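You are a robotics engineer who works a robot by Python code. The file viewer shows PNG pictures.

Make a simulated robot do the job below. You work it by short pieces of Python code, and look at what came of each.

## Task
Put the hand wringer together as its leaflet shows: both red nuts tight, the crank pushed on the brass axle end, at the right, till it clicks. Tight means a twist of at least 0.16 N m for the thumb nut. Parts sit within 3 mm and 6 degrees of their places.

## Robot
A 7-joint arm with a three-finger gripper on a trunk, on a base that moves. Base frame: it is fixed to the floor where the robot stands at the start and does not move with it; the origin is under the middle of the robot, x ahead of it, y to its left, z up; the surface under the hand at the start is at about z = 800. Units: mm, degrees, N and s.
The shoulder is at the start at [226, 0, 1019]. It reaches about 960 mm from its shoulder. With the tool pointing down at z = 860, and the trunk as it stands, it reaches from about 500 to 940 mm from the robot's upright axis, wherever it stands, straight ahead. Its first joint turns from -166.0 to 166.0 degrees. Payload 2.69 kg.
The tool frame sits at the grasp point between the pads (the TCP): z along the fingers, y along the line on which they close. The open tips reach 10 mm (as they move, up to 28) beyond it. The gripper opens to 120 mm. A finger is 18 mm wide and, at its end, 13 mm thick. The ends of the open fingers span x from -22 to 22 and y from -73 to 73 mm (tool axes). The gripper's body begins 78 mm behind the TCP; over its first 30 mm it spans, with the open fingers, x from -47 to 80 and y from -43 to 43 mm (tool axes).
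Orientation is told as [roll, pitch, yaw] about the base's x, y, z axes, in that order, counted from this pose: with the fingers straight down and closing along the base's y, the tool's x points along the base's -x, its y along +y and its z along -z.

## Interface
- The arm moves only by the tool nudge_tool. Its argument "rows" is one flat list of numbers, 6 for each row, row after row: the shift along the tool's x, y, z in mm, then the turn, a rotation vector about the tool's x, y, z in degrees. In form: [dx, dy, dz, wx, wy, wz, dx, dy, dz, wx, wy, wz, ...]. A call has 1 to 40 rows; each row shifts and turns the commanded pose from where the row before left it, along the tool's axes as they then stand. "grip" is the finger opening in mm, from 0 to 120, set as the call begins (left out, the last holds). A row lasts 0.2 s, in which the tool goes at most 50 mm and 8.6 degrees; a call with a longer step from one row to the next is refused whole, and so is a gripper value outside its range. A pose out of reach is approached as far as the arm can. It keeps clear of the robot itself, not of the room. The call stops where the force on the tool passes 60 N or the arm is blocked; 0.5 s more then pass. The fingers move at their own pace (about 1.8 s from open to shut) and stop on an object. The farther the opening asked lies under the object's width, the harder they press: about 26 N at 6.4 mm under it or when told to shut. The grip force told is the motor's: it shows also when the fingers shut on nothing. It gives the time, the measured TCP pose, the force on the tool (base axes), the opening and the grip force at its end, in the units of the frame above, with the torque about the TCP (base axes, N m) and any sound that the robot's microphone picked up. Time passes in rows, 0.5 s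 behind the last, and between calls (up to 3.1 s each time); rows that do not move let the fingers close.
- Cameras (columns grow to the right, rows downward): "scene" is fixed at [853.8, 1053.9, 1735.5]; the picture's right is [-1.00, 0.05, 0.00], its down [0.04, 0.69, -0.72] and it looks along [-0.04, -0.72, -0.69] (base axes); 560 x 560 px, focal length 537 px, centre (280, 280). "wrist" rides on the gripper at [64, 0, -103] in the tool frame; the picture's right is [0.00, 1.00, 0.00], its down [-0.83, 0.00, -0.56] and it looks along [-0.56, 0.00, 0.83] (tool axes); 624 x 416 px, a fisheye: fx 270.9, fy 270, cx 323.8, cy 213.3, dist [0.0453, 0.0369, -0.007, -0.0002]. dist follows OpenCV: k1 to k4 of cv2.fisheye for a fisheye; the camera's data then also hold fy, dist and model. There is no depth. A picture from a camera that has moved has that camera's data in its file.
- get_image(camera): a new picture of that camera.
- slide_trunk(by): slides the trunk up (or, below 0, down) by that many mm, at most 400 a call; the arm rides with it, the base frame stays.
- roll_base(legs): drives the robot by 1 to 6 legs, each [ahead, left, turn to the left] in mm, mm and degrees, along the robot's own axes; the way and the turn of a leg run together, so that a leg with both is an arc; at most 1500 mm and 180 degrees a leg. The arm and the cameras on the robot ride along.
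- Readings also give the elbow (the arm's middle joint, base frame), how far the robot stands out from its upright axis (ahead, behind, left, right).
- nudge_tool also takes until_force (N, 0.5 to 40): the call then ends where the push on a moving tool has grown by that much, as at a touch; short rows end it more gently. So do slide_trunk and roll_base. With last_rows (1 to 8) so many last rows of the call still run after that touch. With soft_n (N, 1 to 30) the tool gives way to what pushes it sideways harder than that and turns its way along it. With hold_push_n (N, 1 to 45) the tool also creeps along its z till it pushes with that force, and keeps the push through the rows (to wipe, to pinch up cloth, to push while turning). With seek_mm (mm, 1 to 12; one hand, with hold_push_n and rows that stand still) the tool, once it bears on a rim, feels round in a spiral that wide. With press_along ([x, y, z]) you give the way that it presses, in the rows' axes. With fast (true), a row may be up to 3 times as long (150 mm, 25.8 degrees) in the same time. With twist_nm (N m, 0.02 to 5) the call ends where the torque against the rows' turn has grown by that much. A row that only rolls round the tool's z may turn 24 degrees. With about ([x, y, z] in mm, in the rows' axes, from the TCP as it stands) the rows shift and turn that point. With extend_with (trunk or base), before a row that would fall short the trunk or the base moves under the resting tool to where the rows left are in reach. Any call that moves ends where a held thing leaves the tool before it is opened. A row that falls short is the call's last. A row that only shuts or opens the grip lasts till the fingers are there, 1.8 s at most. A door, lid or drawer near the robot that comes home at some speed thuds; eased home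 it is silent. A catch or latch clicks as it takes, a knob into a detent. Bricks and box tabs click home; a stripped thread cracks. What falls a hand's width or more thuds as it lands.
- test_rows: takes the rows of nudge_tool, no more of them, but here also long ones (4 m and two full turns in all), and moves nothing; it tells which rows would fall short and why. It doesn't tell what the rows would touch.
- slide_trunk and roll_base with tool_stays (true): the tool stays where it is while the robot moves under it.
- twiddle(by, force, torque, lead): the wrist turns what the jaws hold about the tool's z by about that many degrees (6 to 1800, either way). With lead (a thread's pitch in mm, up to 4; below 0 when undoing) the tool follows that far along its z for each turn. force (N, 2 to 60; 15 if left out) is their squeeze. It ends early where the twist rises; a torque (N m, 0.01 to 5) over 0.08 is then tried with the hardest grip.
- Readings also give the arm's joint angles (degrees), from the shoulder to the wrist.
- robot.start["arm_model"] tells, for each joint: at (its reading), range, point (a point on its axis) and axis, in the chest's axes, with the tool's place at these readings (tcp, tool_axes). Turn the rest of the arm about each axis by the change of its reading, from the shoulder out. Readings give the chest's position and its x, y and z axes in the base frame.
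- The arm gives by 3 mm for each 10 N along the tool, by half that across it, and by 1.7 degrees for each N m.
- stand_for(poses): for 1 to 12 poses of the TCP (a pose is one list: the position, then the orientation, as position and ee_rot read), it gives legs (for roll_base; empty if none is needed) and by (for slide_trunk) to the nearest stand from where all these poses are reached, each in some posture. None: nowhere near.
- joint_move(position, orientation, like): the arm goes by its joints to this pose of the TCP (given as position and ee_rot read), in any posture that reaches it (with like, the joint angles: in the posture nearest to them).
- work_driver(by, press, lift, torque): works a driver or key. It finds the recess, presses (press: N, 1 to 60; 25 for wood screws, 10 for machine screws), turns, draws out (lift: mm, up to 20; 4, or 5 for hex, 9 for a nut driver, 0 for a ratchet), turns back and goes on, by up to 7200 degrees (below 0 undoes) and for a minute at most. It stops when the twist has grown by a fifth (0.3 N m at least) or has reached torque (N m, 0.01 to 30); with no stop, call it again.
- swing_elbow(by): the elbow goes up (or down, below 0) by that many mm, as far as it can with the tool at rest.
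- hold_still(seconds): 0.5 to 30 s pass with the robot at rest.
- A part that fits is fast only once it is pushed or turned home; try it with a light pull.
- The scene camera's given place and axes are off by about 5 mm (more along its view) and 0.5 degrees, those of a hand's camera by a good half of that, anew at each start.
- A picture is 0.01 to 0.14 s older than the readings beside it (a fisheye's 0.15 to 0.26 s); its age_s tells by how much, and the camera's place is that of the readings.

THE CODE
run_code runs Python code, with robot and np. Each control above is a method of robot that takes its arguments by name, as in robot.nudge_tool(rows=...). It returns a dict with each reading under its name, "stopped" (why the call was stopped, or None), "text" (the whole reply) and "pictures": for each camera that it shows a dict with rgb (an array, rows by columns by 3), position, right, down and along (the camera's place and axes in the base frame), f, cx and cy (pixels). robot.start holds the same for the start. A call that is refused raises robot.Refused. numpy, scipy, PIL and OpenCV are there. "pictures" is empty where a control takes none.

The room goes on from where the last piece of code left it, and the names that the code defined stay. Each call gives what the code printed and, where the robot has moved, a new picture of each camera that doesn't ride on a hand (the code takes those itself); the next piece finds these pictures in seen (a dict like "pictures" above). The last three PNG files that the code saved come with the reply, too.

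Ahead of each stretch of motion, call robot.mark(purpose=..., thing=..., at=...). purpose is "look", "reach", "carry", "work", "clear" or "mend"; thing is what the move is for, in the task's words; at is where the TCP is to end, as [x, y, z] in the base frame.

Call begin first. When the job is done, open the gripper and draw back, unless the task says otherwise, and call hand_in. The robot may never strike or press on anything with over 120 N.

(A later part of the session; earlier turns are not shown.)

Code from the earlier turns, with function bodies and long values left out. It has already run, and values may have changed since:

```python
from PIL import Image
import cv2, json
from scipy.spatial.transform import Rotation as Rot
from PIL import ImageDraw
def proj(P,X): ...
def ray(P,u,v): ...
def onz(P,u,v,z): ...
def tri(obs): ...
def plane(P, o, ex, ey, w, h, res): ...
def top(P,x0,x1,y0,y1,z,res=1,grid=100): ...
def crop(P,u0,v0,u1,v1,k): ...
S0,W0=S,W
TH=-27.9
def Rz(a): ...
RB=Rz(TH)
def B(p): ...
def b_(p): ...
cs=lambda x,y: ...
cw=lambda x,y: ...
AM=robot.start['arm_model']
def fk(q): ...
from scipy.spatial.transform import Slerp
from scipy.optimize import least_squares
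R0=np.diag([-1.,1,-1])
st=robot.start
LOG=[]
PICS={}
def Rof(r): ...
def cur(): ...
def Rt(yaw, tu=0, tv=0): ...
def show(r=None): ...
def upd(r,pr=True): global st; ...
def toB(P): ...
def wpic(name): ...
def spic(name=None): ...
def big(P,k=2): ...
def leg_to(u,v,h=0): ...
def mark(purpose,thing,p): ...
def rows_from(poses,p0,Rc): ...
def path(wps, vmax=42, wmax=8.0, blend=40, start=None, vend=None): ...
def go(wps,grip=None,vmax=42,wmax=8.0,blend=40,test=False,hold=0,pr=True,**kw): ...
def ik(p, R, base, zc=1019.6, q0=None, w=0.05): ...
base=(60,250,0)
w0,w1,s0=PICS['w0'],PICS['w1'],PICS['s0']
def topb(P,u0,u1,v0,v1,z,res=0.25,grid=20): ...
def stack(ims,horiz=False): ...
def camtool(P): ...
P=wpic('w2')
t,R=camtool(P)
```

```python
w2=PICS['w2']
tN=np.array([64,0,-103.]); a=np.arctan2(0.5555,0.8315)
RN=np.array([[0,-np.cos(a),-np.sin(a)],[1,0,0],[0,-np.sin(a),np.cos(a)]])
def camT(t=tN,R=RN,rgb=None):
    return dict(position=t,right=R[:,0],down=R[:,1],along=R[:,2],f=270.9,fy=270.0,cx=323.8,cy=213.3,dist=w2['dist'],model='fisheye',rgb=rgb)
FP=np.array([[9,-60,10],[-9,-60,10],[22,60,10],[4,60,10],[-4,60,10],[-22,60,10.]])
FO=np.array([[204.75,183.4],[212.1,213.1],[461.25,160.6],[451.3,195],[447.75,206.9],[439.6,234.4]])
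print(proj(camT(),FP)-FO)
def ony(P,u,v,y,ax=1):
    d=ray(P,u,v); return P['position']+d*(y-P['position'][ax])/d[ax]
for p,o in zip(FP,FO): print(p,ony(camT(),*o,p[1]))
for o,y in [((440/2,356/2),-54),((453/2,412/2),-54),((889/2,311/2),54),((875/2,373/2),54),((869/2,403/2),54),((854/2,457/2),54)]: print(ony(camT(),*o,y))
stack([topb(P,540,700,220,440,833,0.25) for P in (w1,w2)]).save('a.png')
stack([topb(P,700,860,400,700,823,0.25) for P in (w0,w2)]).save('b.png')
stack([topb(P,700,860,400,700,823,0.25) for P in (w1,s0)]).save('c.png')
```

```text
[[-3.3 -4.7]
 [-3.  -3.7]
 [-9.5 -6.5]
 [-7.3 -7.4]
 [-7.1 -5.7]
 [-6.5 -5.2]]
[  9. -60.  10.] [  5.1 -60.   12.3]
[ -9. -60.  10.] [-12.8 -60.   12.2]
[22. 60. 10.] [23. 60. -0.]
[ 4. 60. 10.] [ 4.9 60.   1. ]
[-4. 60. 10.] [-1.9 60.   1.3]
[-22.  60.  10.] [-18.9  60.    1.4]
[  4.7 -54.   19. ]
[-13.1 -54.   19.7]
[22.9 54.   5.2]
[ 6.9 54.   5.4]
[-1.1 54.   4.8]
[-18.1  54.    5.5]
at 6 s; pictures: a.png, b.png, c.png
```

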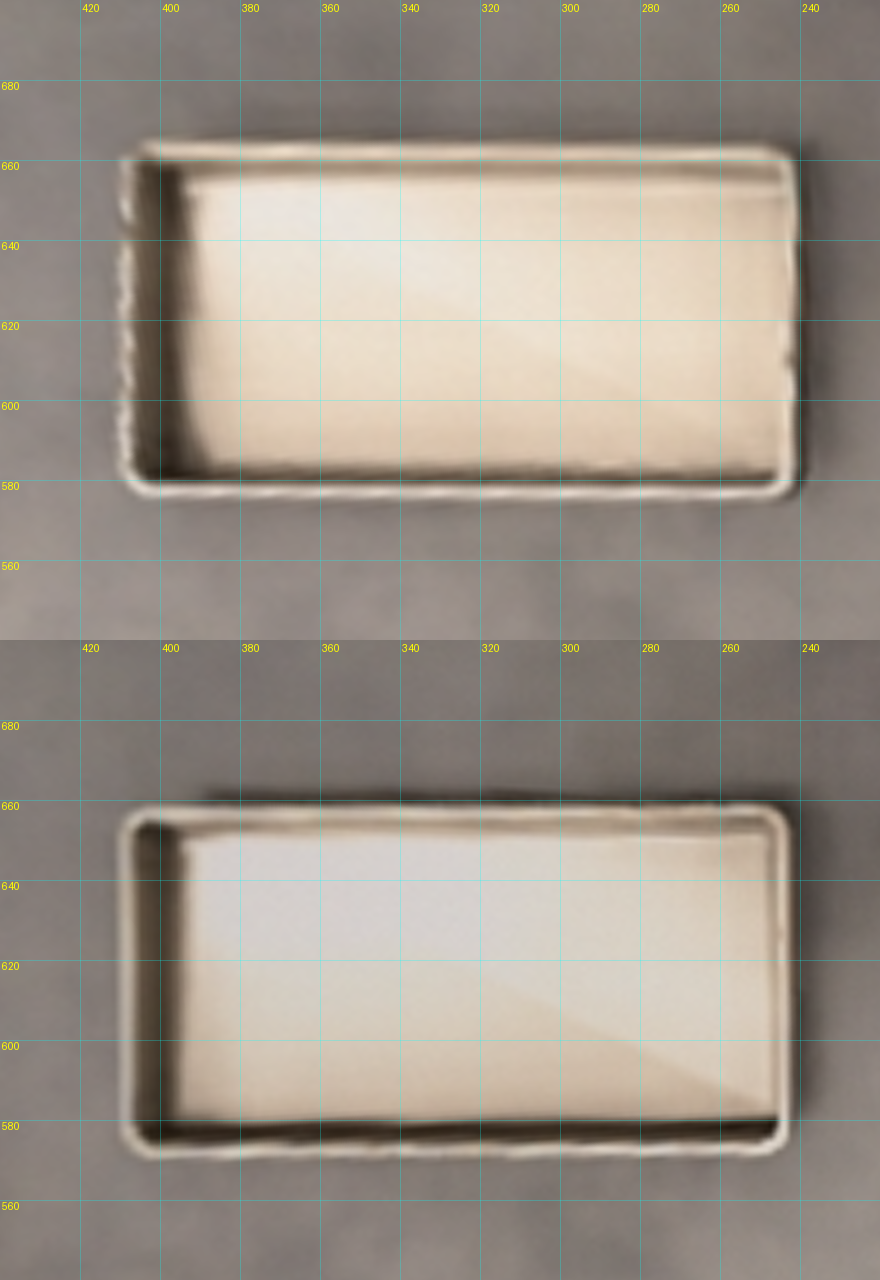

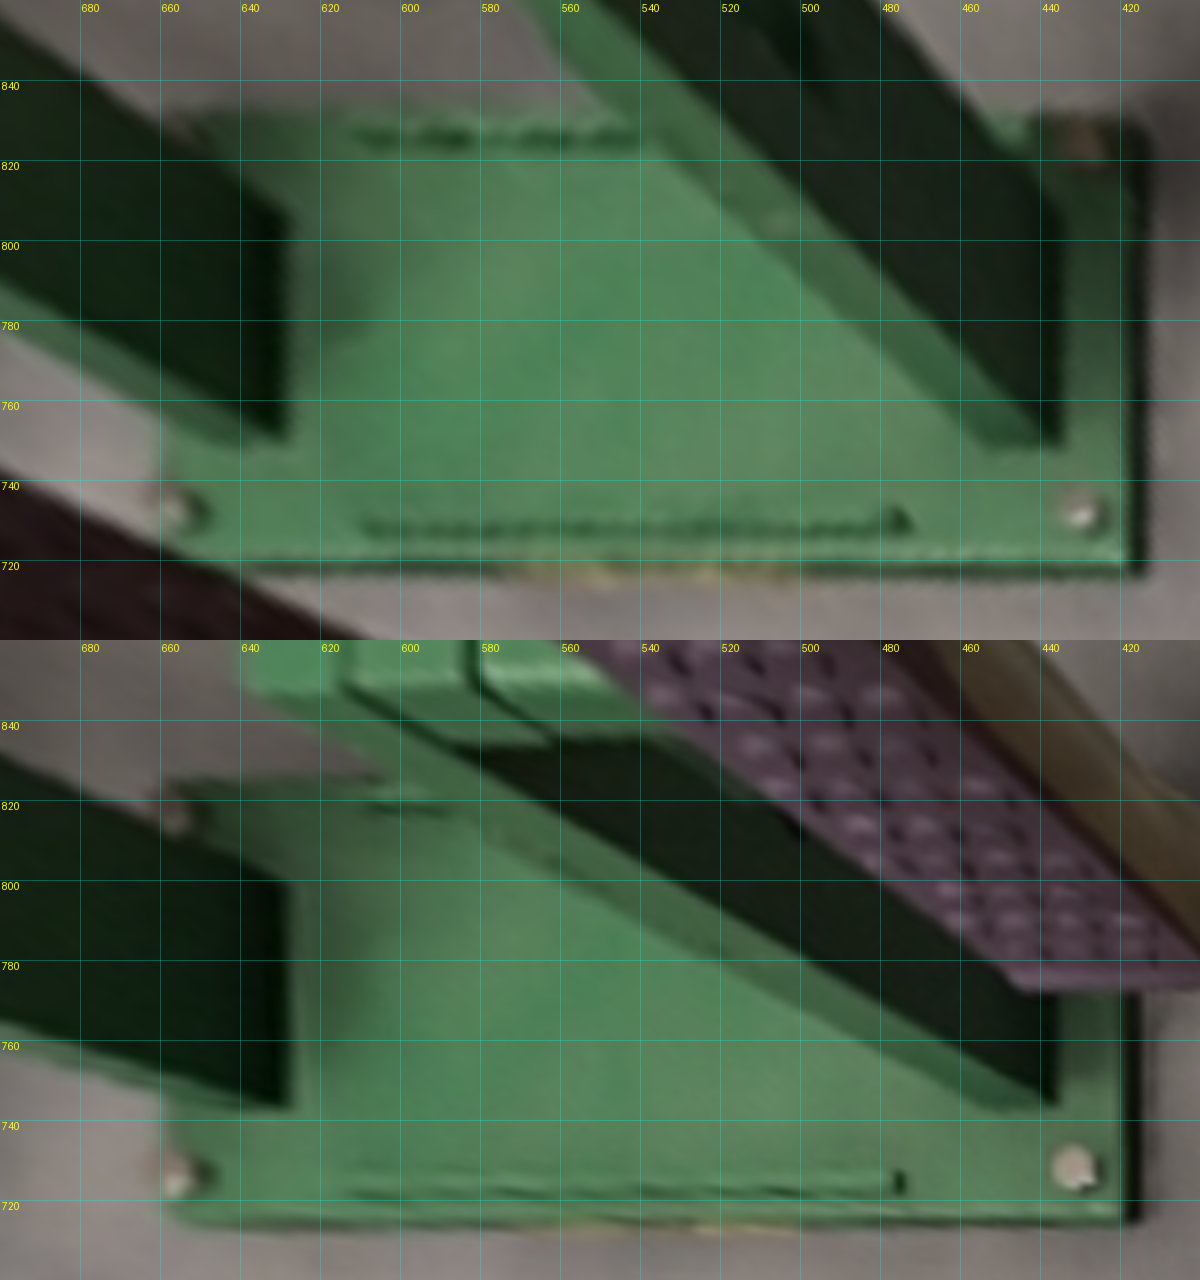

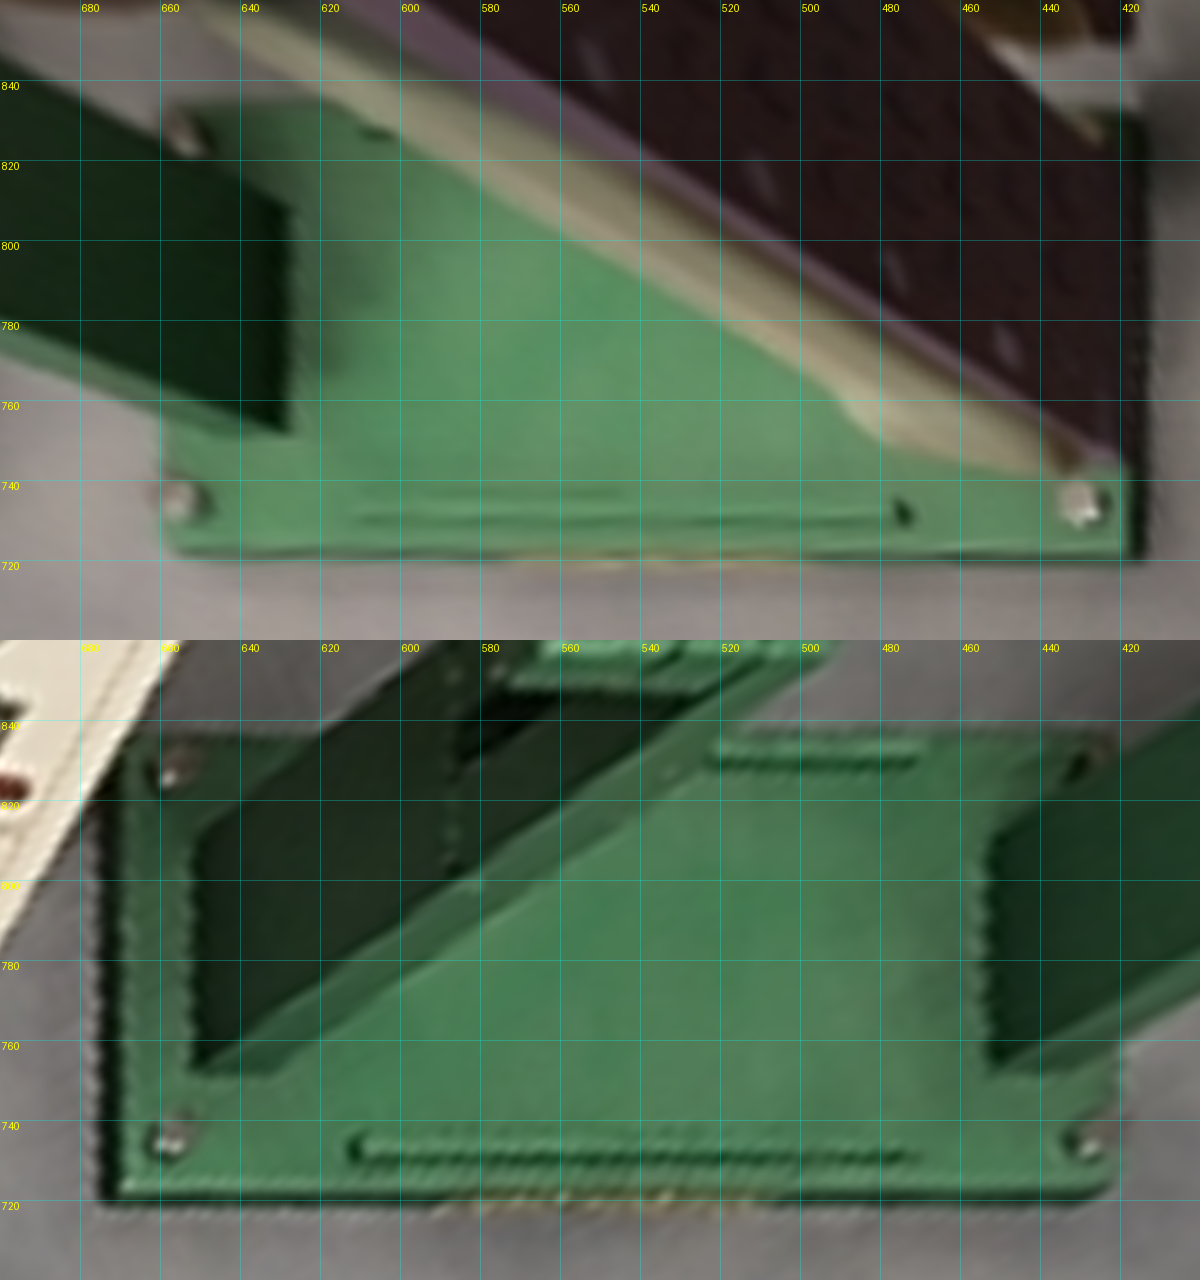

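```python
from scipy import ndimage as ndi
def truepose(P):
    # mean of the TCP reading and of the pose implied by the camera's data
    Rc=np.stack([P['right'],P['down'],P['along']],1); Rc=Rot.from_matrix(Rc).as_matrix()
    R2=Rc@RN.T; t2=P['position']-R2@tN
    R=Rot.from_matrix([R2,P['R']]).mean().as_matrix()
    return 0.5*(t2+P['tcp']),R
MT=[tN+np.array([2.2,-2.7,1.5]),RN.copy()]
def cal(P,d=None,M=None):
    M=M or MT
    t,R=P['pose'] if 'pose' in P else truepose(P)
    if d is not None: t=t+d[:3]; R=Rot.from_rotvec(d[3:],degrees=True).as_matrix()@R
    return camT(t+R@M[0],R@M[1],P['rgb'])
def gmask(P):
    hsv=cv2.cvtColor(cv2.GaussianBlur(P['rgb'],(3,3),0),cv2.COLOR_RGB2HSV)
    return hsv
def rect(P,z,ext,res):
    u0,u1,v0,v1=ext
    i,j=np.meshgrid(np.arange(int((v1-v0)/res))*res,np.arange(int((u1-u0)/res))*res)
    X=np.stack([u1-j,v1-i,np.full(i.shape,float(z))],-1); uv=proj(P,X).astype(np.float32)
    im=cv2.remap(P['rgb'],uv[...,0]-.5,uv[...,1]-.5,cv2.INTER_CUBIC)
    return im,X,uv
ims=[]
for n in ('w0','w1','w2'):
    im,X,uv=rect(cal(PICS[n]),813,(500,1060,0,700),1.0)
    g=np.log(im.astype(float).mean(-1)+5); h=ndi.gaussian_filter(g,1.5)-ndi.gaussian_filter(g,10)
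    ims.append(Image.fromarray(np.clip(128+h*2500,0,255).astype(np.uint8)).convert('RGB'))
stack(ims,True).save('a.png')
```

```text
at 6 s; pictures: none, as the robot has not moved
```

View /workdir/runs/start0/a.png

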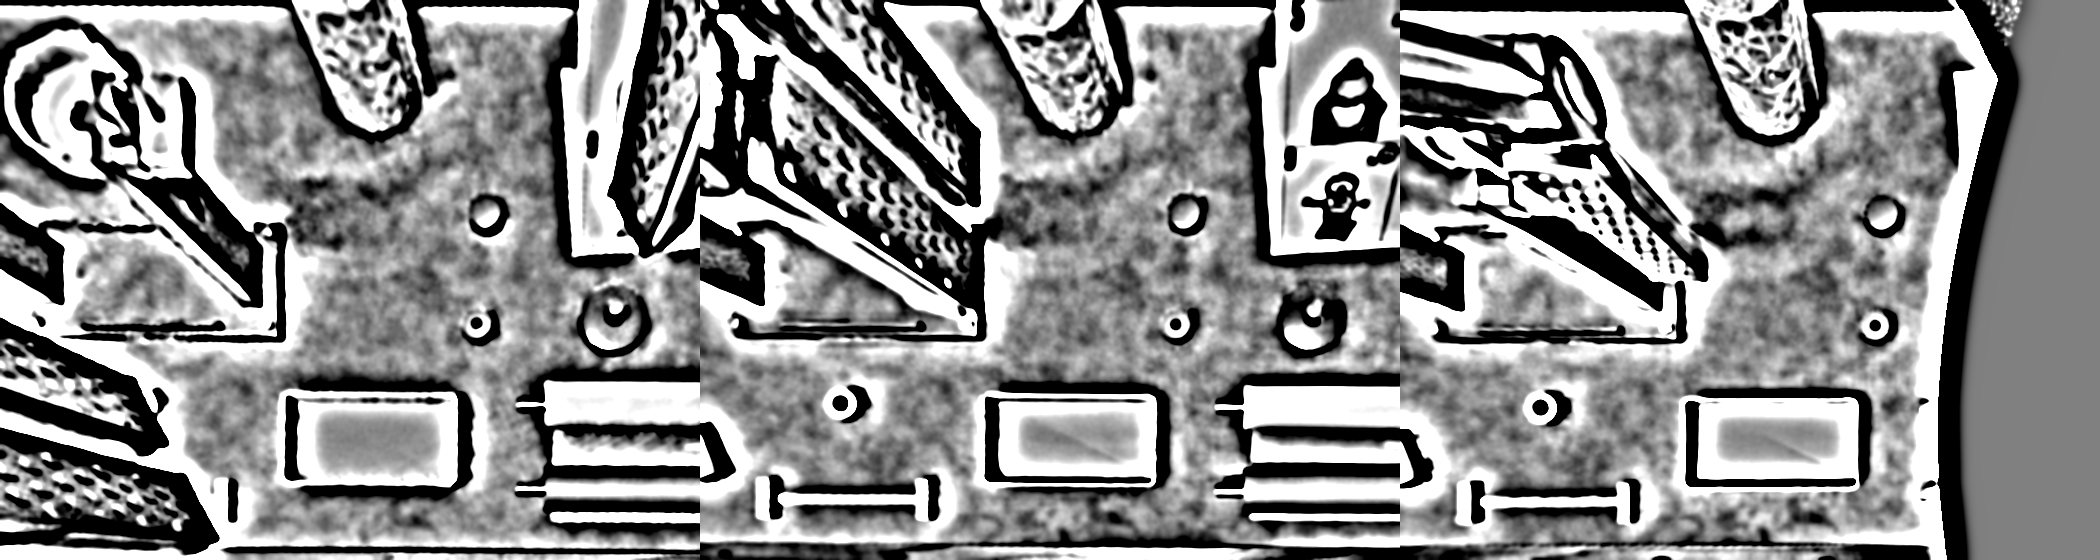

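```python
go([([617.7,341,905],Rt(90))])
P=wpic('w3'); big(P).save('a.png'); t,R=camtool(P); print(np.round(t,2).tolist(),np.round(R,4).tolist())
# texture matching on the bench top
def grip_mask(P):
    m=np.zeros((416,624),np.uint8); g=P.get('gap',120)/2; C=camT(*MT)
    def hull(pts):
        uv=proj(C,np.array(pts,float)); cv2.fillConvexPoly(m,cv2.convexHull(uv.astype(np.int32)),1)
    for s,w in ((-1,12),(1,25)):
        hull([[x,s*y,z] for x in (-w,w) for y in (g-3,g+20) for z in (-40,32)])
        hull([[x,s*y,z] for x in (-w,w) for y,z in ((g-3,-25),(g+25,-25),(15,-80),(50,-80))])
    m[345:]=1
    yy,xx=np.mgrid[:416,:624]; m[np.hypot(xx-323,yy-213)>305]=1
    return m
ZT=[813.]
def prep(P,ext=(510,1055,-750,1150),res=1.0):
    C=cal(P) if P.get('model') else P
    im,X,uv=rect(C,ZT[0],ext,res)
    H,Wd=P['rgb'].shape[:2]
    ok=(uv[...,0]>3)&(uv[...,0]<Wd-3)&(uv[...,1]>3)&(uv[...,1]<H-3)
    if P.get('model'):
        gm=cv2.remap(grip_mask(P),uv[...,0],uv[...,1],cv2.INTER_NEAREST); ok&=gm==0
    sc=np.minimum(np.linalg.norm(np.gradient(uv,axis=0),axis=-1),np.linalg.norm(np.gradient(uv,axis=1),axis=-1))/res
    ok&=sc>0.22
    f=ndi.gaussian_filter(im.astype(float),(1.2,1.2,0)); mx=f.max(-1); mn=f.min(-1)
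    g=np.log(f.mean(-1)+5); gr=np.hypot(*np.gradient(g))
    ok&=((mx-mn)/(mx+1)<0.27)&(gr<0.022)&(mx>45)&(mx<205)&(f[...,1]<0.5*(f[...,0]+f[...,2])*1.08)
    ok=ndi.binary_erosion(ok,iterations=4)
    w=ok.astype(float); h=ndi.gaussian_filter(g*w,1.0)/(ndi.gaussian_filter(w,1.0)+1e-6)-ndi.gaussian_filter(g*w,7)/(ndi.gaussian_filter(w,7)+1e-6)
    return dict(h=(h*w).astype(np.float32),ok=ok,X=X,uv=uv,C=C)
def match(A,Bq,r=20,sr=9,step=22,thr=0.72):
    out=[]; H,Wd=A['h'].shape
    fa=ndi.uniform_filter(A['ok'].astype(float),2*r+1); fb=ndi.uniform_filter(Bq['ok'].astype(float),2*r+1)
    for j in range(r+sr,H-r-sr,step):
        for i in range(r+sr,Wd-r-sr,step):
            if fa[j,i]<0.9 or fb[j,i]<0.9: continue
            c=cv2.matchTemplate(Bq['h'][j-r-sr:j+r+sr+1,i-r-sr:i+r+sr+1],A['h'][j-r:j+r+1,i-r:i+r+1],cv2.TM_CCOEFF_NORMED)
            y,x=np.unravel_index(c.argmax(),c.shape)
            if c[y,x]<thr or not(0<x<2*sr and 0<y<2*sr): continue
            dx=0.5*(c[y,x-1]-c[y,x+1])/(c[y,x-1]-2*c[y,x]+c[y,x+1]); dy=0.5*(c[y-1,x]-c[y+1,x])/(c[y-1,x]-2*c[y,x]+c[y+1,x])
            Xb=A['X'][j,i]+[-(y+dy-sr),-(x+dx-sr),0]
            out.append(np.concatenate([A['uv'][j,i],proj(Bq['C'],Xb),A['X'][j,i][:2],(Xb-A['X'][j,i])[:2]]))
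    return np.array(out).reshape(-1,8)
PR={n:prep(PICS[n]) for n in ('s0','w0','w1','w2','w3')}
MATCH={}
import itertools
for a_,c_ in itertools.combinations(PR,2):
    m=match(PR[a_],PR[c_]); MATCH[a_,c_]=m
    if len(m): print(a_,c_,len(m),np.median(m[:,6:],0),m[:,6:].std(0))
```

```text
t 7.2 tcp [615.9 341.  905.4] yaw,tu,tv [89.8  0.3 -0. ] F [-0.2 -0.8 -0.2] T [-0.01, 0.03, -0.01] gap 107.9 0.0 stop None
   q [-83.7, 100.4, 73.1, 130.7, 71.2, 95.9, 40.3] elbow [ 361.6  592.2 1092.4] base [ 61.3 243.4] -0.5 trunk [-596.0, 17.0]
    ["joints allow a turn about the tool's z of: [130.0, -80.0]"]
[64.78, -1.66, -103.34] [[0.0044, -0.8313, -0.5558], [1.0, 0.0033, 0.003], [-0.0006, -0.5557, 0.8313]]
s0 w0 45 [-4.4 -3.3] [2.1 2.9]
s0 w1 31 [-2.3 -2.8] [2.8 3.2]
s0 w2 24 [-4.   0.7] [2.1 4.8]
w0 w1 125 [1.7 1. ] [0.8 0.8]
w0 w2 84 [-0.6  3.5] [2.1 1.8]
w0 w3 19 [-6.4  1.6] [2.6 2.7]
w1 w2 110 [-2.4  1.8] [1.6 2.6]
w1 w3 17 [-2.1 -4.3] [3.9 4.7]
w2 w3 27 [-5.7 -1.8] [4.6 3. ]
at 7 s; pictures: scene, a.png
```

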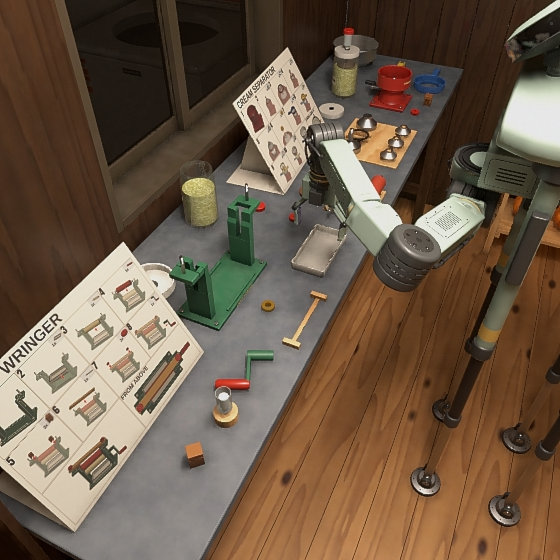

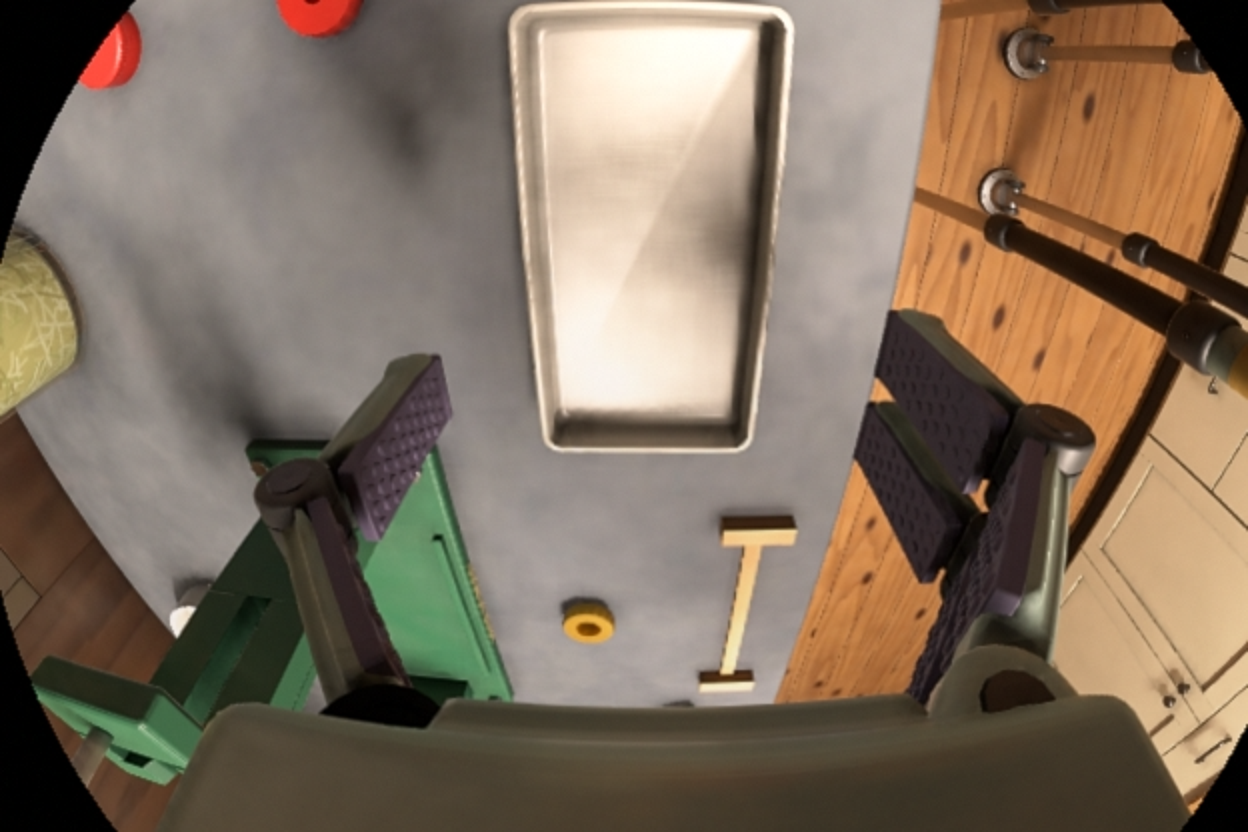

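```python
def rays(P,uv):
    uv=np.atleast_2d(uv)
    if P.get('model')=='fisheye':
        a=(uv[:,0]-P['cx'])/P['f']; b=(uv[:,1]-P['cy'])/P['fy']; td=np.hypot(a,b); th=td.copy(); k=P['dist']
        for i in range(8):
            th-=(th*(1+k[0]*th**2+k[1]*th**4+k[2]*th**6+k[3]*th**8)-td)/(1+3*k[0]*th**2+5*k[1]*th**4+7*k[2]*th**6+9*k[3]*th**8)
        s=np.sin(th)/np.maximum(td,1e-9); d=np.stack([a*s,b*s,np.cos(th)],1)
    else:
        d=np.stack([(uv[:,0]-P['cx'])/P['f'],(uv[:,1]-P['cy'])/P['f'],np.ones(len(uv))],1); d/=np.linalg.norm(d,axis=1)[:,None]
    return d
def Rm(C): return np.stack([C['right'],C['down'],C['along']],1)
S_RAW={k:np.array(s0[k]) for k in ('position','right','down','along')}
FO2=np.array([(440,356),(453,412),(889,311),(875,373),(869,403),(854,457)])/2
LM={}   # name -> {view:(u,v)}
def BA(names,pr=True):
    names=list(names); wn=[n for n in names if n!='s0']
    raw={n:truepose(PICS[n]) for n in wn}
    prs=[(k,m,rays(PICS[k[0]],m[:,:2]),rays(PICS[k[1]],m[:,2:4])) for k,m in MATCH.items() if len(m) and k[0] in names and k[1] in names]
    lms=[(k,{n:rays(PICS[n],uv)[0] for n,uv in o.items() if n in names}) for k,o in LM.items()]; lms=[l for l in lms if len(l[1])>1]
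    Rs0=Rot.from_matrix(Rm(S_RAW)).as_matrix()
    def unpack(x):
        M=[tN+x[:3],Rot.from_rotvec(x[3:6],degrees=True).as_matrix()@RN]
        cams={'s0':(S_RAW['position']+x[7:10],Rot.from_rotvec(x[10:13],degrees=True).as_matrix()@Rs0)}; poses={}
        for i,n in enumerate(wn):
            d=x[17+6*i:23+6*i]; t=raw[n][0]+d[:3]; R=Rot.from_rotvec(d[3:],degrees=True).as_matrix()@raw[n][1]
            poses[n]=(t,R); cams[n]=(t+R@M[0],R@M[1])
        return M,813+x[6],cams,poses
    def f(x):
        M,z,cams,_=unpack(x); r=[x[:3]/2.5,x[3:6]/0.35,x[6:7]/10,x[7:10]/5,x[10:13]/0.5,x[13:17]/[2,5,0.7,0.7]]
        d=x[17:].reshape(-1,6); r+=[(d[:,:3]/0.6).ravel(),(d[:,3:]/0.12).ravel()]
        C=camT(*M)
        for O,g,zz in ((FO,60,10+x[13]),(FO2,54,15+x[14])):
            Pp=FP.copy(); Pp[:,2]=zz; Pp[:,1]=np.sign(Pp[:,1])*(g+x[15]); Pp[:,0]+=np.array([1,-1,1,-1,1,-1])*x[16]
            r.append(((proj(C,Pp)-O)/1.0).ravel())
        for (a,b),m,da,db in prs:
            ta,Ra=cams[a]; tb,Rb=cams[b]; A=da@Ra.T; Bd=db@Rb.T
            Xa=ta+A*((z-ta[2])/A[:,2])[:,None]; Xb=tb+Bd*((z-tb[2])/Bd[:,2])[:,None]
            e=(Xa-Xb)[:,:2]/(1.0 if a!='s0' else 1.8); n2=(e**2).sum(1)[:,None]
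            r.append((e*np.sqrt(np.log1p(n2)/(n2+1e-12))).ravel())
        for k,o in lms:
            A=np.zeros((3,3)); bb=np.zeros(3); ds=[]
            for n,dd in o.items():
                t,R=cams[n]; dd=R@dd; Mx=np.eye(3)-np.outer(dd,dd); A+=Mx; bb+=Mx@t; ds.append((t,Mx,PICS[n]['f']))
            X=np.linalg.solve(A,bb)
            for t,Mx,ff in ds: r.append(Mx@(X-t)/np.linalg.norm(X-t)*ff/0.5)
        return np.concatenate(r)
    s=least_squares(f,np.zeros(17+6*len(wn)),method='lm'); x=s.x
    M,z,cams,poses=unpack(x); MT[0],MT[1]=M; ZT[0]=z
    for n in wn: PICS[n]['pose']=poses[n]
    t,R=cams['s0']; s0.update(position=t,right=R[:,0],down=R[:,1],along=R[:,2])
    if pr:
        sd=np.sqrt(np.diag(np.linalg.inv(s.jac.T@s.jac)))
        print('mount',np.round(x[:6],2).tolist(),'sd',np.round(sd[:7],2).tolist(),'z',round(z,1),'scene',np.round(x[7:13],2).tolist(),'fing',x[13:17],'cost',round(s.cost),len(s.fun))
        for i,n in enumerate(wn): print('  ',n,np.round(x[17+6*i:23+6*i],2).tolist())
BA(PR)
PR={n:prep(PICS[n]) for n in PR}
for a_,c_ in itertools.combinations(PR,2):
    m=match(PR[a_],PR[c_],sr=5); MATCH[a_,c_]=m
    if len(m): print(a_,c_,len(m),np.median(m[:,6:],0),m[:,6:].std(0))
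BA(PR)
stack([topb(cal(PICS[n]),560,680,220,440,ZT[0]+20,0.25,10) for n in ('w1','w2','w3')]).save('a.png')
```

```text
mount [1.49, -3.17, 0.83, 0.13, 0.12, -0.27] sd [0.48, 0.34, 1.52, 0.09, 0.09, 0.13, 1.81] z 796.1 scene [-4.64, 7.13, -0.7, 0.35, -0.05, 0.16] fing [-1.3 -0.3  0.8 -0.2] cost 105 1029
   w0 [-0.17, 0.28, -0.85, 0.07, 0.04, 0.15]
   w1 [0.2, 0.11, 0.54, 0.01, -0.06, 0.15]
   w2 [0.42, 0.06, -0.42, -0.04, -0.05, -0.44]
   w3 [-0.38, -0.56, 0.8, -0.04, 0.02, 0.1]
s0 w0 65 [ 0.1 -0. ] [0.6 0.5]
s0 w1 69 [-0.1 -0.3] [0.7 0.5]
s0 w2 84 [-0.1 -0.1] [0.6 0.7]
s0 w3 70 [0.4 0. ] [0.7 0.4]
w0 w1 124 [-0.1 -0.1] [0.6 0.5]
w0 w2 98 [0.  0.1] [0.7 0.7]
w0 w3 73 [0.3 0.2] [0.7 0.5]
w1 w2 136 [-0.  0.] [0.5 0.6]
w1 w3 60 [0.2 0. ] [0.5 0.5]
w2 w3 82 [0.4 0.1] [0.6 0.7]
mount [1.44, -3.34, 0.87, 0.06, 0.13, -0.27] sd [0.44, 0.29, 1.5, 0.07, 0.07, 0.12, 1.74] z 795.5 scene [-6.35, 7.95, -0.63, 0.38, -0.13, 0.16] fing [-1.3 -0.3  0.8 -0.2] cost 156 1787
   w0 [-0.19, 0.18, -0.71, 0.07, 0.05, 0.13]
   w1 [0.18, 0.07, 0.24, -0.01, -0.06, 0.13]
   w2 [0.58, 0.12, -0.57, 0.01, -0.07, -0.45]
   w3 [-0.48, -0.48, 1.11, -0.08, 0.07, 0.13]
at 7 s; pictures: a.png
```

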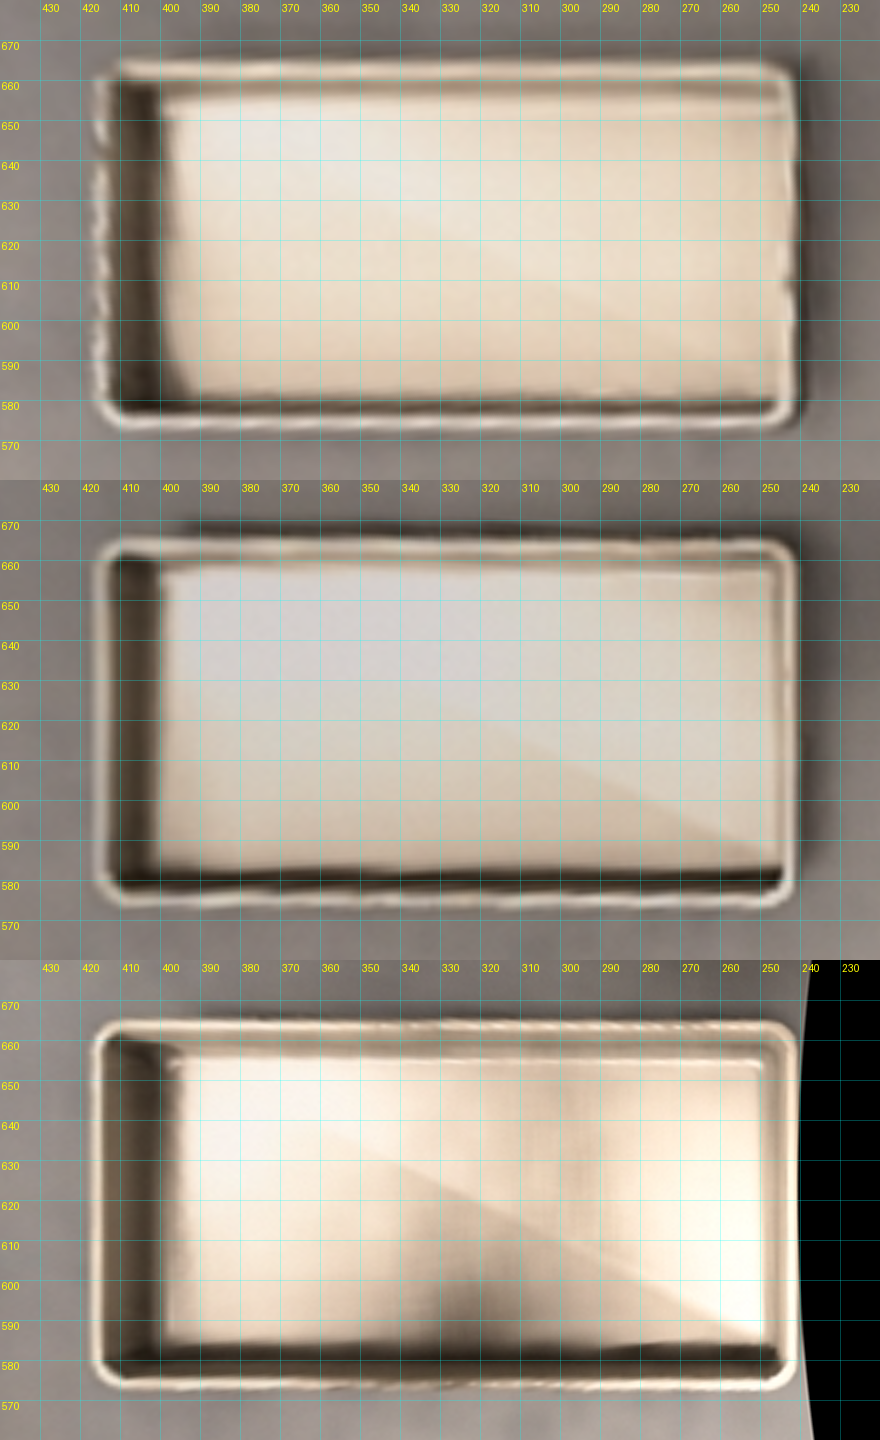

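```python
C0=cal(w0)
for n,a,b in [('screw fr',(912,828),(368,180)),('screw fl',(505,1378),(1010,480)),('screw br',(618,745),(155,430)),('studR top',(779,124),(285,985)),('studR base',(787,272),(258,790)),('ear corner',(897,270),(278,680)),('ear back',(722,228),(120,835)),('postR top in front',(812,392),(520,765)),('postR top in back',(610,335),(345,918)),('postL top in front',(425,848),(1125,965)),('postL top in back',(215,772),(962,1090)),('studL base',(213,930),(1143,1065)),('postR foot in front',(822,862),(410,262))]:
    X,e=tri([(s0,*cs(*a)),(C0,*cw(*b))]); print(n,X,e)
stack([topb(cal(PICS[n]),720,860,410,690,ZT[0]+8,0.3,10) for n in ('w0','w2','w3')]).save('a.png')
stack([topb(c,720,860,410,690,ZT[0]+8,0.3,10) for c in (cal(w1),s0)]).save('b.png')
mark('reach','drip tray',[619.2,347,823])
go([([619.2,347,823],Rt(90))],vmax=30)
P=wpic('w4'); big(P).save('c.png')
```

```text
screw fr [736.3 436.5 809.8] [array([0.1, 0.1]), array([-0.1,  0.1])]
screw fl [735.7 667.5 811.4] [array([0.3, 0.2]), array([-0.1,  0.3])]
screw br [832.3 436.8 806.4] [array([-0., -0.]), array([ 0., -0.])]
studR top [ 782.1  409.9 1019.1] [array([-0.1, -0.1]), array([ 0.1, -0.1])]
studR base [782.  410.4 972.4] [array([-0.1, -0.1]), array([ 0.1, -0.2])]
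ear corner [755.4 396.2 970.9] [array([0.2, 0.2]), array([-0.2,  0.4])]
ear back [809.7 396.  969.3] [array([-0.1, -0.1]), array([ 0.1, -0.2])]
postR top in front [752.2 454.  972.2] [array([-0.2, -0.3]), array([ 0.2, -0.4])]
postR top in back [811.8 453.9 971.2] [array([0., 0.]), array([-0.,  0.])]
postL top in front [753.4 648.1 971.5] [array([-0.1, -0.1]), array([ 0.1, -0.2])]
postL top in back [810.4 647.7 972.7] [array([0.2, 0.3]), array([-0.1,  0.3])]
studL base [783.9 692.4 971.2] [array([-0.2, -0.2]), array([ 0.1, -0.3])]
postR foot in front [752.3 460.7 810.4] [array([0.2, 0.1]), array([-0.1,  0.2])]
t 8.4 tcp [620.1 345.7 823.2] yaw,tu,tv [90.1 -0.1 -0. ] F [ 0.6 -0.3  0.7] T [-0.02, 0.01, -0.05] gap 107.9 0.1 stop None
   q [-84.3, 94.9, 85.1, 133.3, 82.9, 90.2, 40.3] elbow [ 359.4  597.5 1053.1] base [ 61.3 243.4] -0.5 trunk [-596.0, 17.0]
    ["joints allow a turn about the tool's z of: [130.0, -210.0]"]
at 8 s; pictures: scene, a.png, b.png, c.png
```

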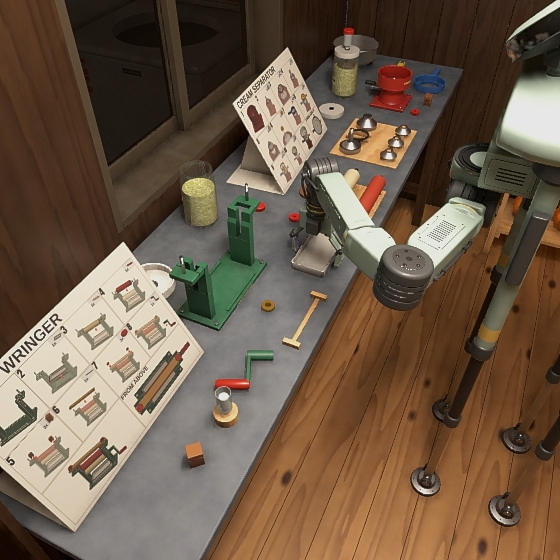

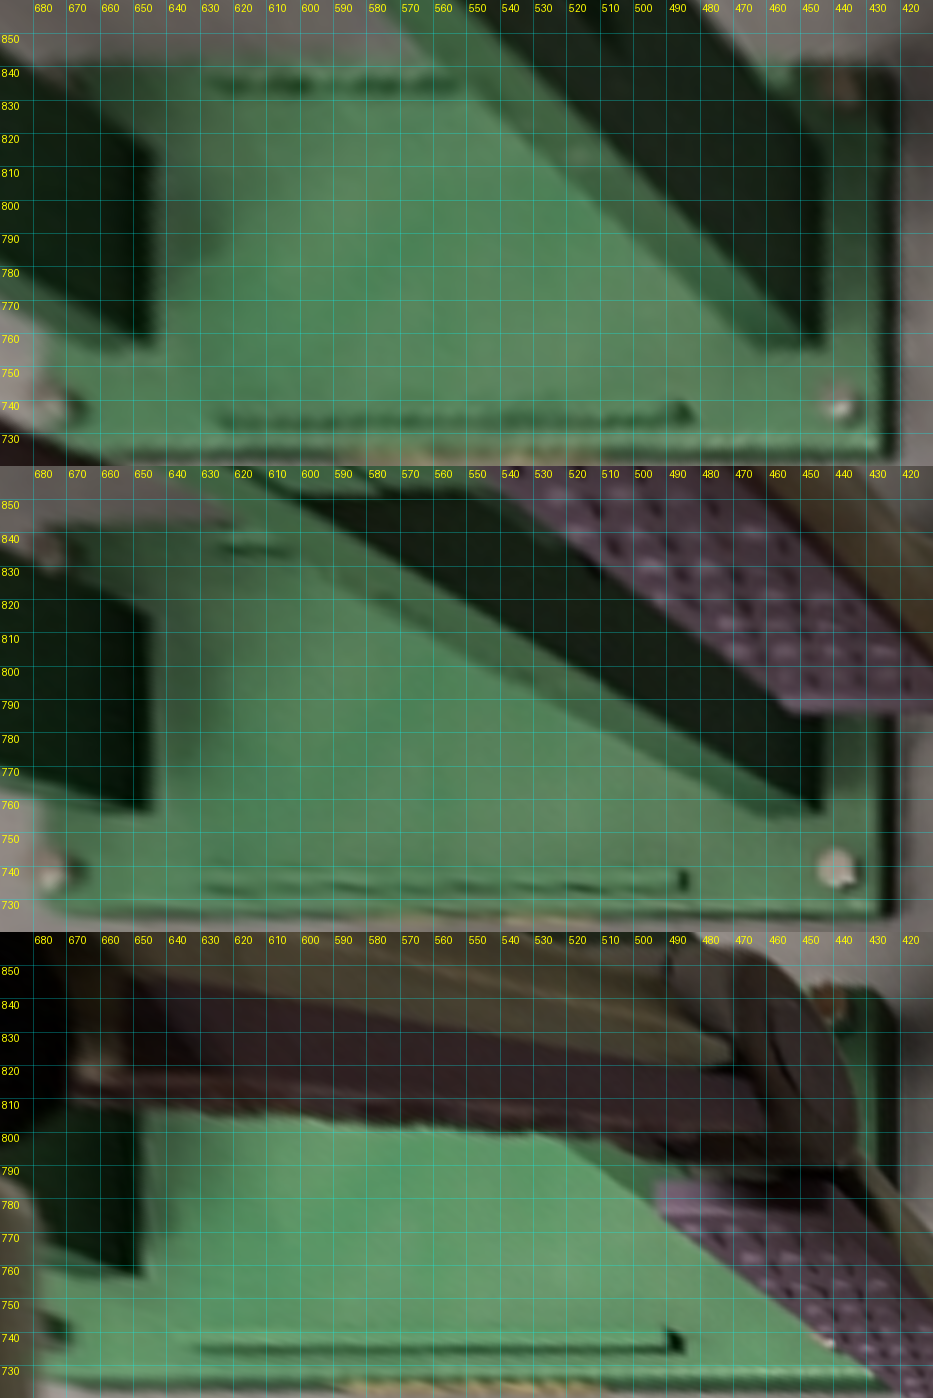

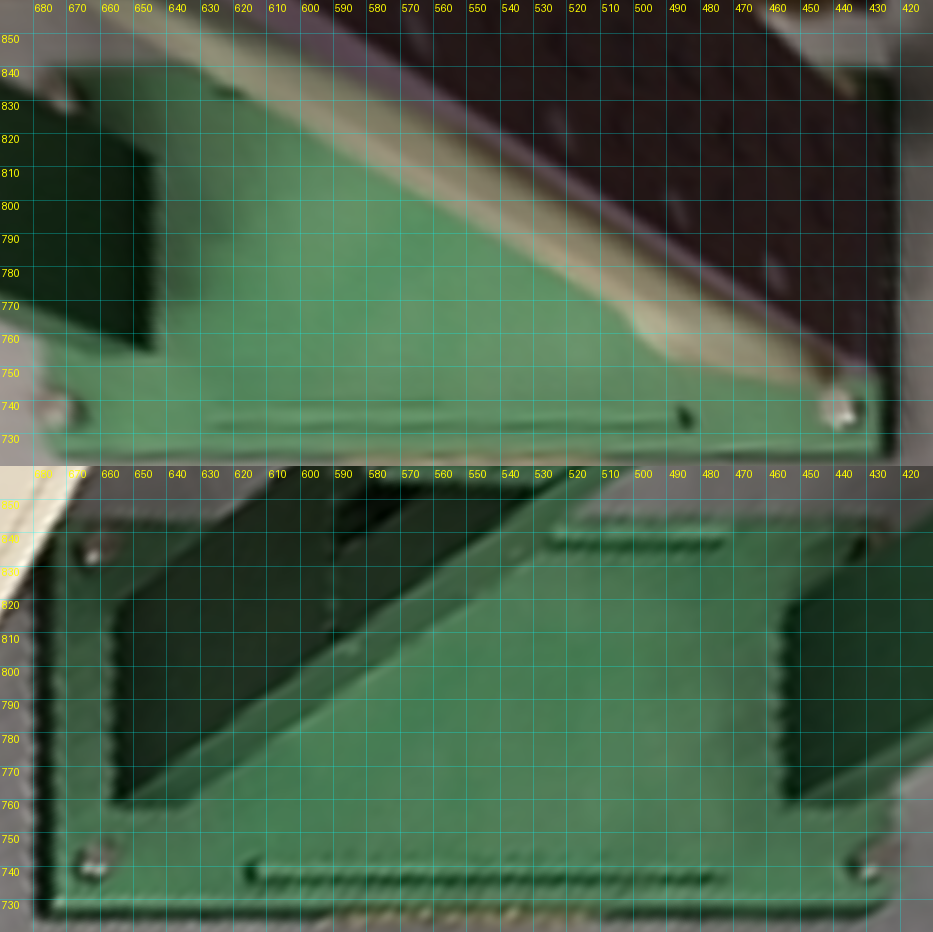

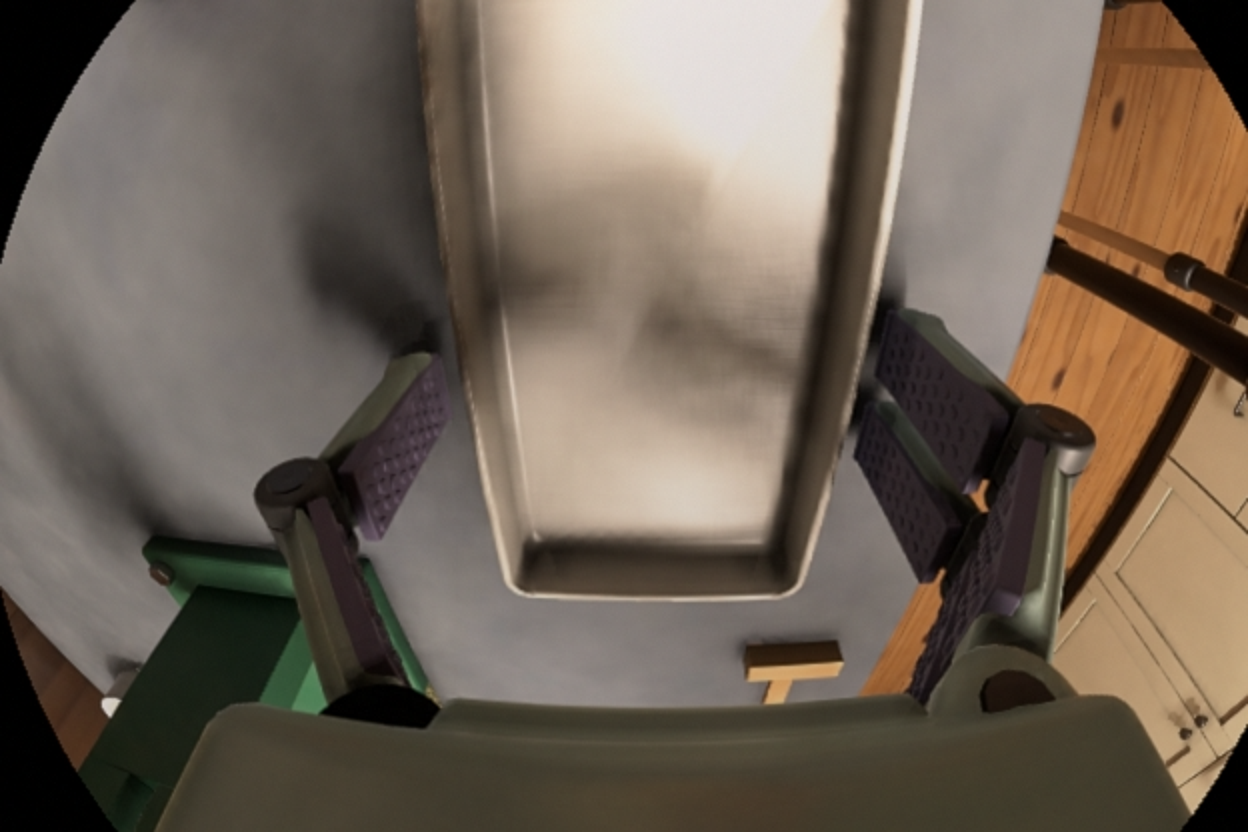

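```python
def addview(n,ba=None,pr=True):
    PR[n]=prep(PICS[n]); cnt=0
    for a_ in PR:
        if a_!=n:
            m=match(PR[a_],PR[n],sr=6); MATCH[a_,n]=m; cnt+=len(m)
    if pr: print('matches',cnt)
    if ba: BA(ba,pr)
addview('w4',list(PR)+['w4'])
for n in ('w1','w2','w3','w4'):
    t,R=PICS[n]['pose']; print(n,t,Rot.from_matrix(R@R0).as_euler('zxy',degrees=True).round(2).tolist(),PICS[n]['tcp'],truepose(PICS[n])[0]*2-PICS[n]['tcp'])
def still(n=1,**kw): return upd(robot.nudge_tool(rows=[0.]*6*n,**kw))
still(1,grip=84)
P=wpic('w5'); big(P).save('a.png')
def tooltop(P,z,x0=-100,x1=120,y0=-70,y1=70,res=0.2,grid=10):
    # plane z=const of the tool frame, seen from behind: tool +y to the right, -x downward
    C=camT(*MT,P['rgb']); im=Image.fromarray(plane(C,[x1,y0,z],[0,1,0],[-1,0,0],y1-y0,x1-x0,res)); d=ImageDraw.Draw(im,'RGBA')
    for x in np.arange(np.ceil(x0/grid)*grid,x1,grid):
        d.line([(0,(x1-x)/res),(im.size[0],(x1-x)/res)],fill=(0,255,255,150 if x==0 else 60)); d.text((2,(x1-x)/res),str(int(x)),fill=(255,255,0))
    for y in np.arange(np.ceil(y0/grid)*grid,y1,grid):
        d.line([((y-y0)/res,0),((y-y0)/res,im.size[1])],fill=(0,255,255,150 if y==0 else 60)); d.text(((y-y0)/res+2,2),str(int(y)),fill=(255,255,0))
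    return im
HP=1
stack([tooltop(PICS[n],5) for n in ('w4','w5')],True).save('b.png')
```

```text
matches 44
mount [1.22, -3.31, 1.16, 0.05, 0.11, -0.25] sd [0.44, 0.28, 1.49, 0.07, 0.07, 0.12, 1.64] z 797.1 scene [-3.6, 3.77, -1.27, 0.42, -0.11, 0.11] fing [-1.5 -0.6  0.6 -0.2] cost 171 1881
   w0 [0.11, 0.14, -0.84, 0.05, 0.03, 0.1]
   w1 [0.14, 0.09, 0.17, -0.01, -0.07, 0.09]
   w2 [0.74, -0.34, -0.23, -0.0, -0.12, -0.49]
   w3 [-0.08, -1.11, 2.04, -0.09, 0.03, 0.09]
   w4 [-0.86, 1.16, -1.07, 0.01, 0.14, 0.13]
w1 [ 628.6  159.7 1172.5] [-0.2, -0.04, -0.06] [ 628.3  160.1 1171.8] [ 628.6  159.  1172.8]
w2 [ 622.4  290.4 1060.7] [89.7, -0.15, -0.28] [ 622.3  290.7 1061.2] [ 621.1  290.8 1060.6]
w3 [616.5 339.6 907.6] [90.02, 0.22, 0.05] [615.9 341.  905.4] [617.2 340.3 905.8]
w4 [619.3 346.4 822.3] [90.35, -0.07, 0.21] [620.1 345.7 823.2] [620.1 344.8 823.4]
t 9.6 tcp [620.  345.7 823.5] yaw,tu,tv [90.1 -0.1  0.1] F [-0.4  0.9  0. ] T [-0.1, -0.07, -0.01] gap 90.2 25.5 stop None
   q [-84.3, 94.9, 85.0, 133.3, 82.8, 90.3, 40.3] elbow [ 360.   598.1 1054.7] base [ 61.3 243.4] -0.5 trunk [-596.0, 17.0]
    ['mean force: [-0.21, 0.1, 0.18]', "joints allow a turn about the tool's z of: [130.0, -210.0]"]
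at 10 s; pictures: scene, a.png, b.png
```

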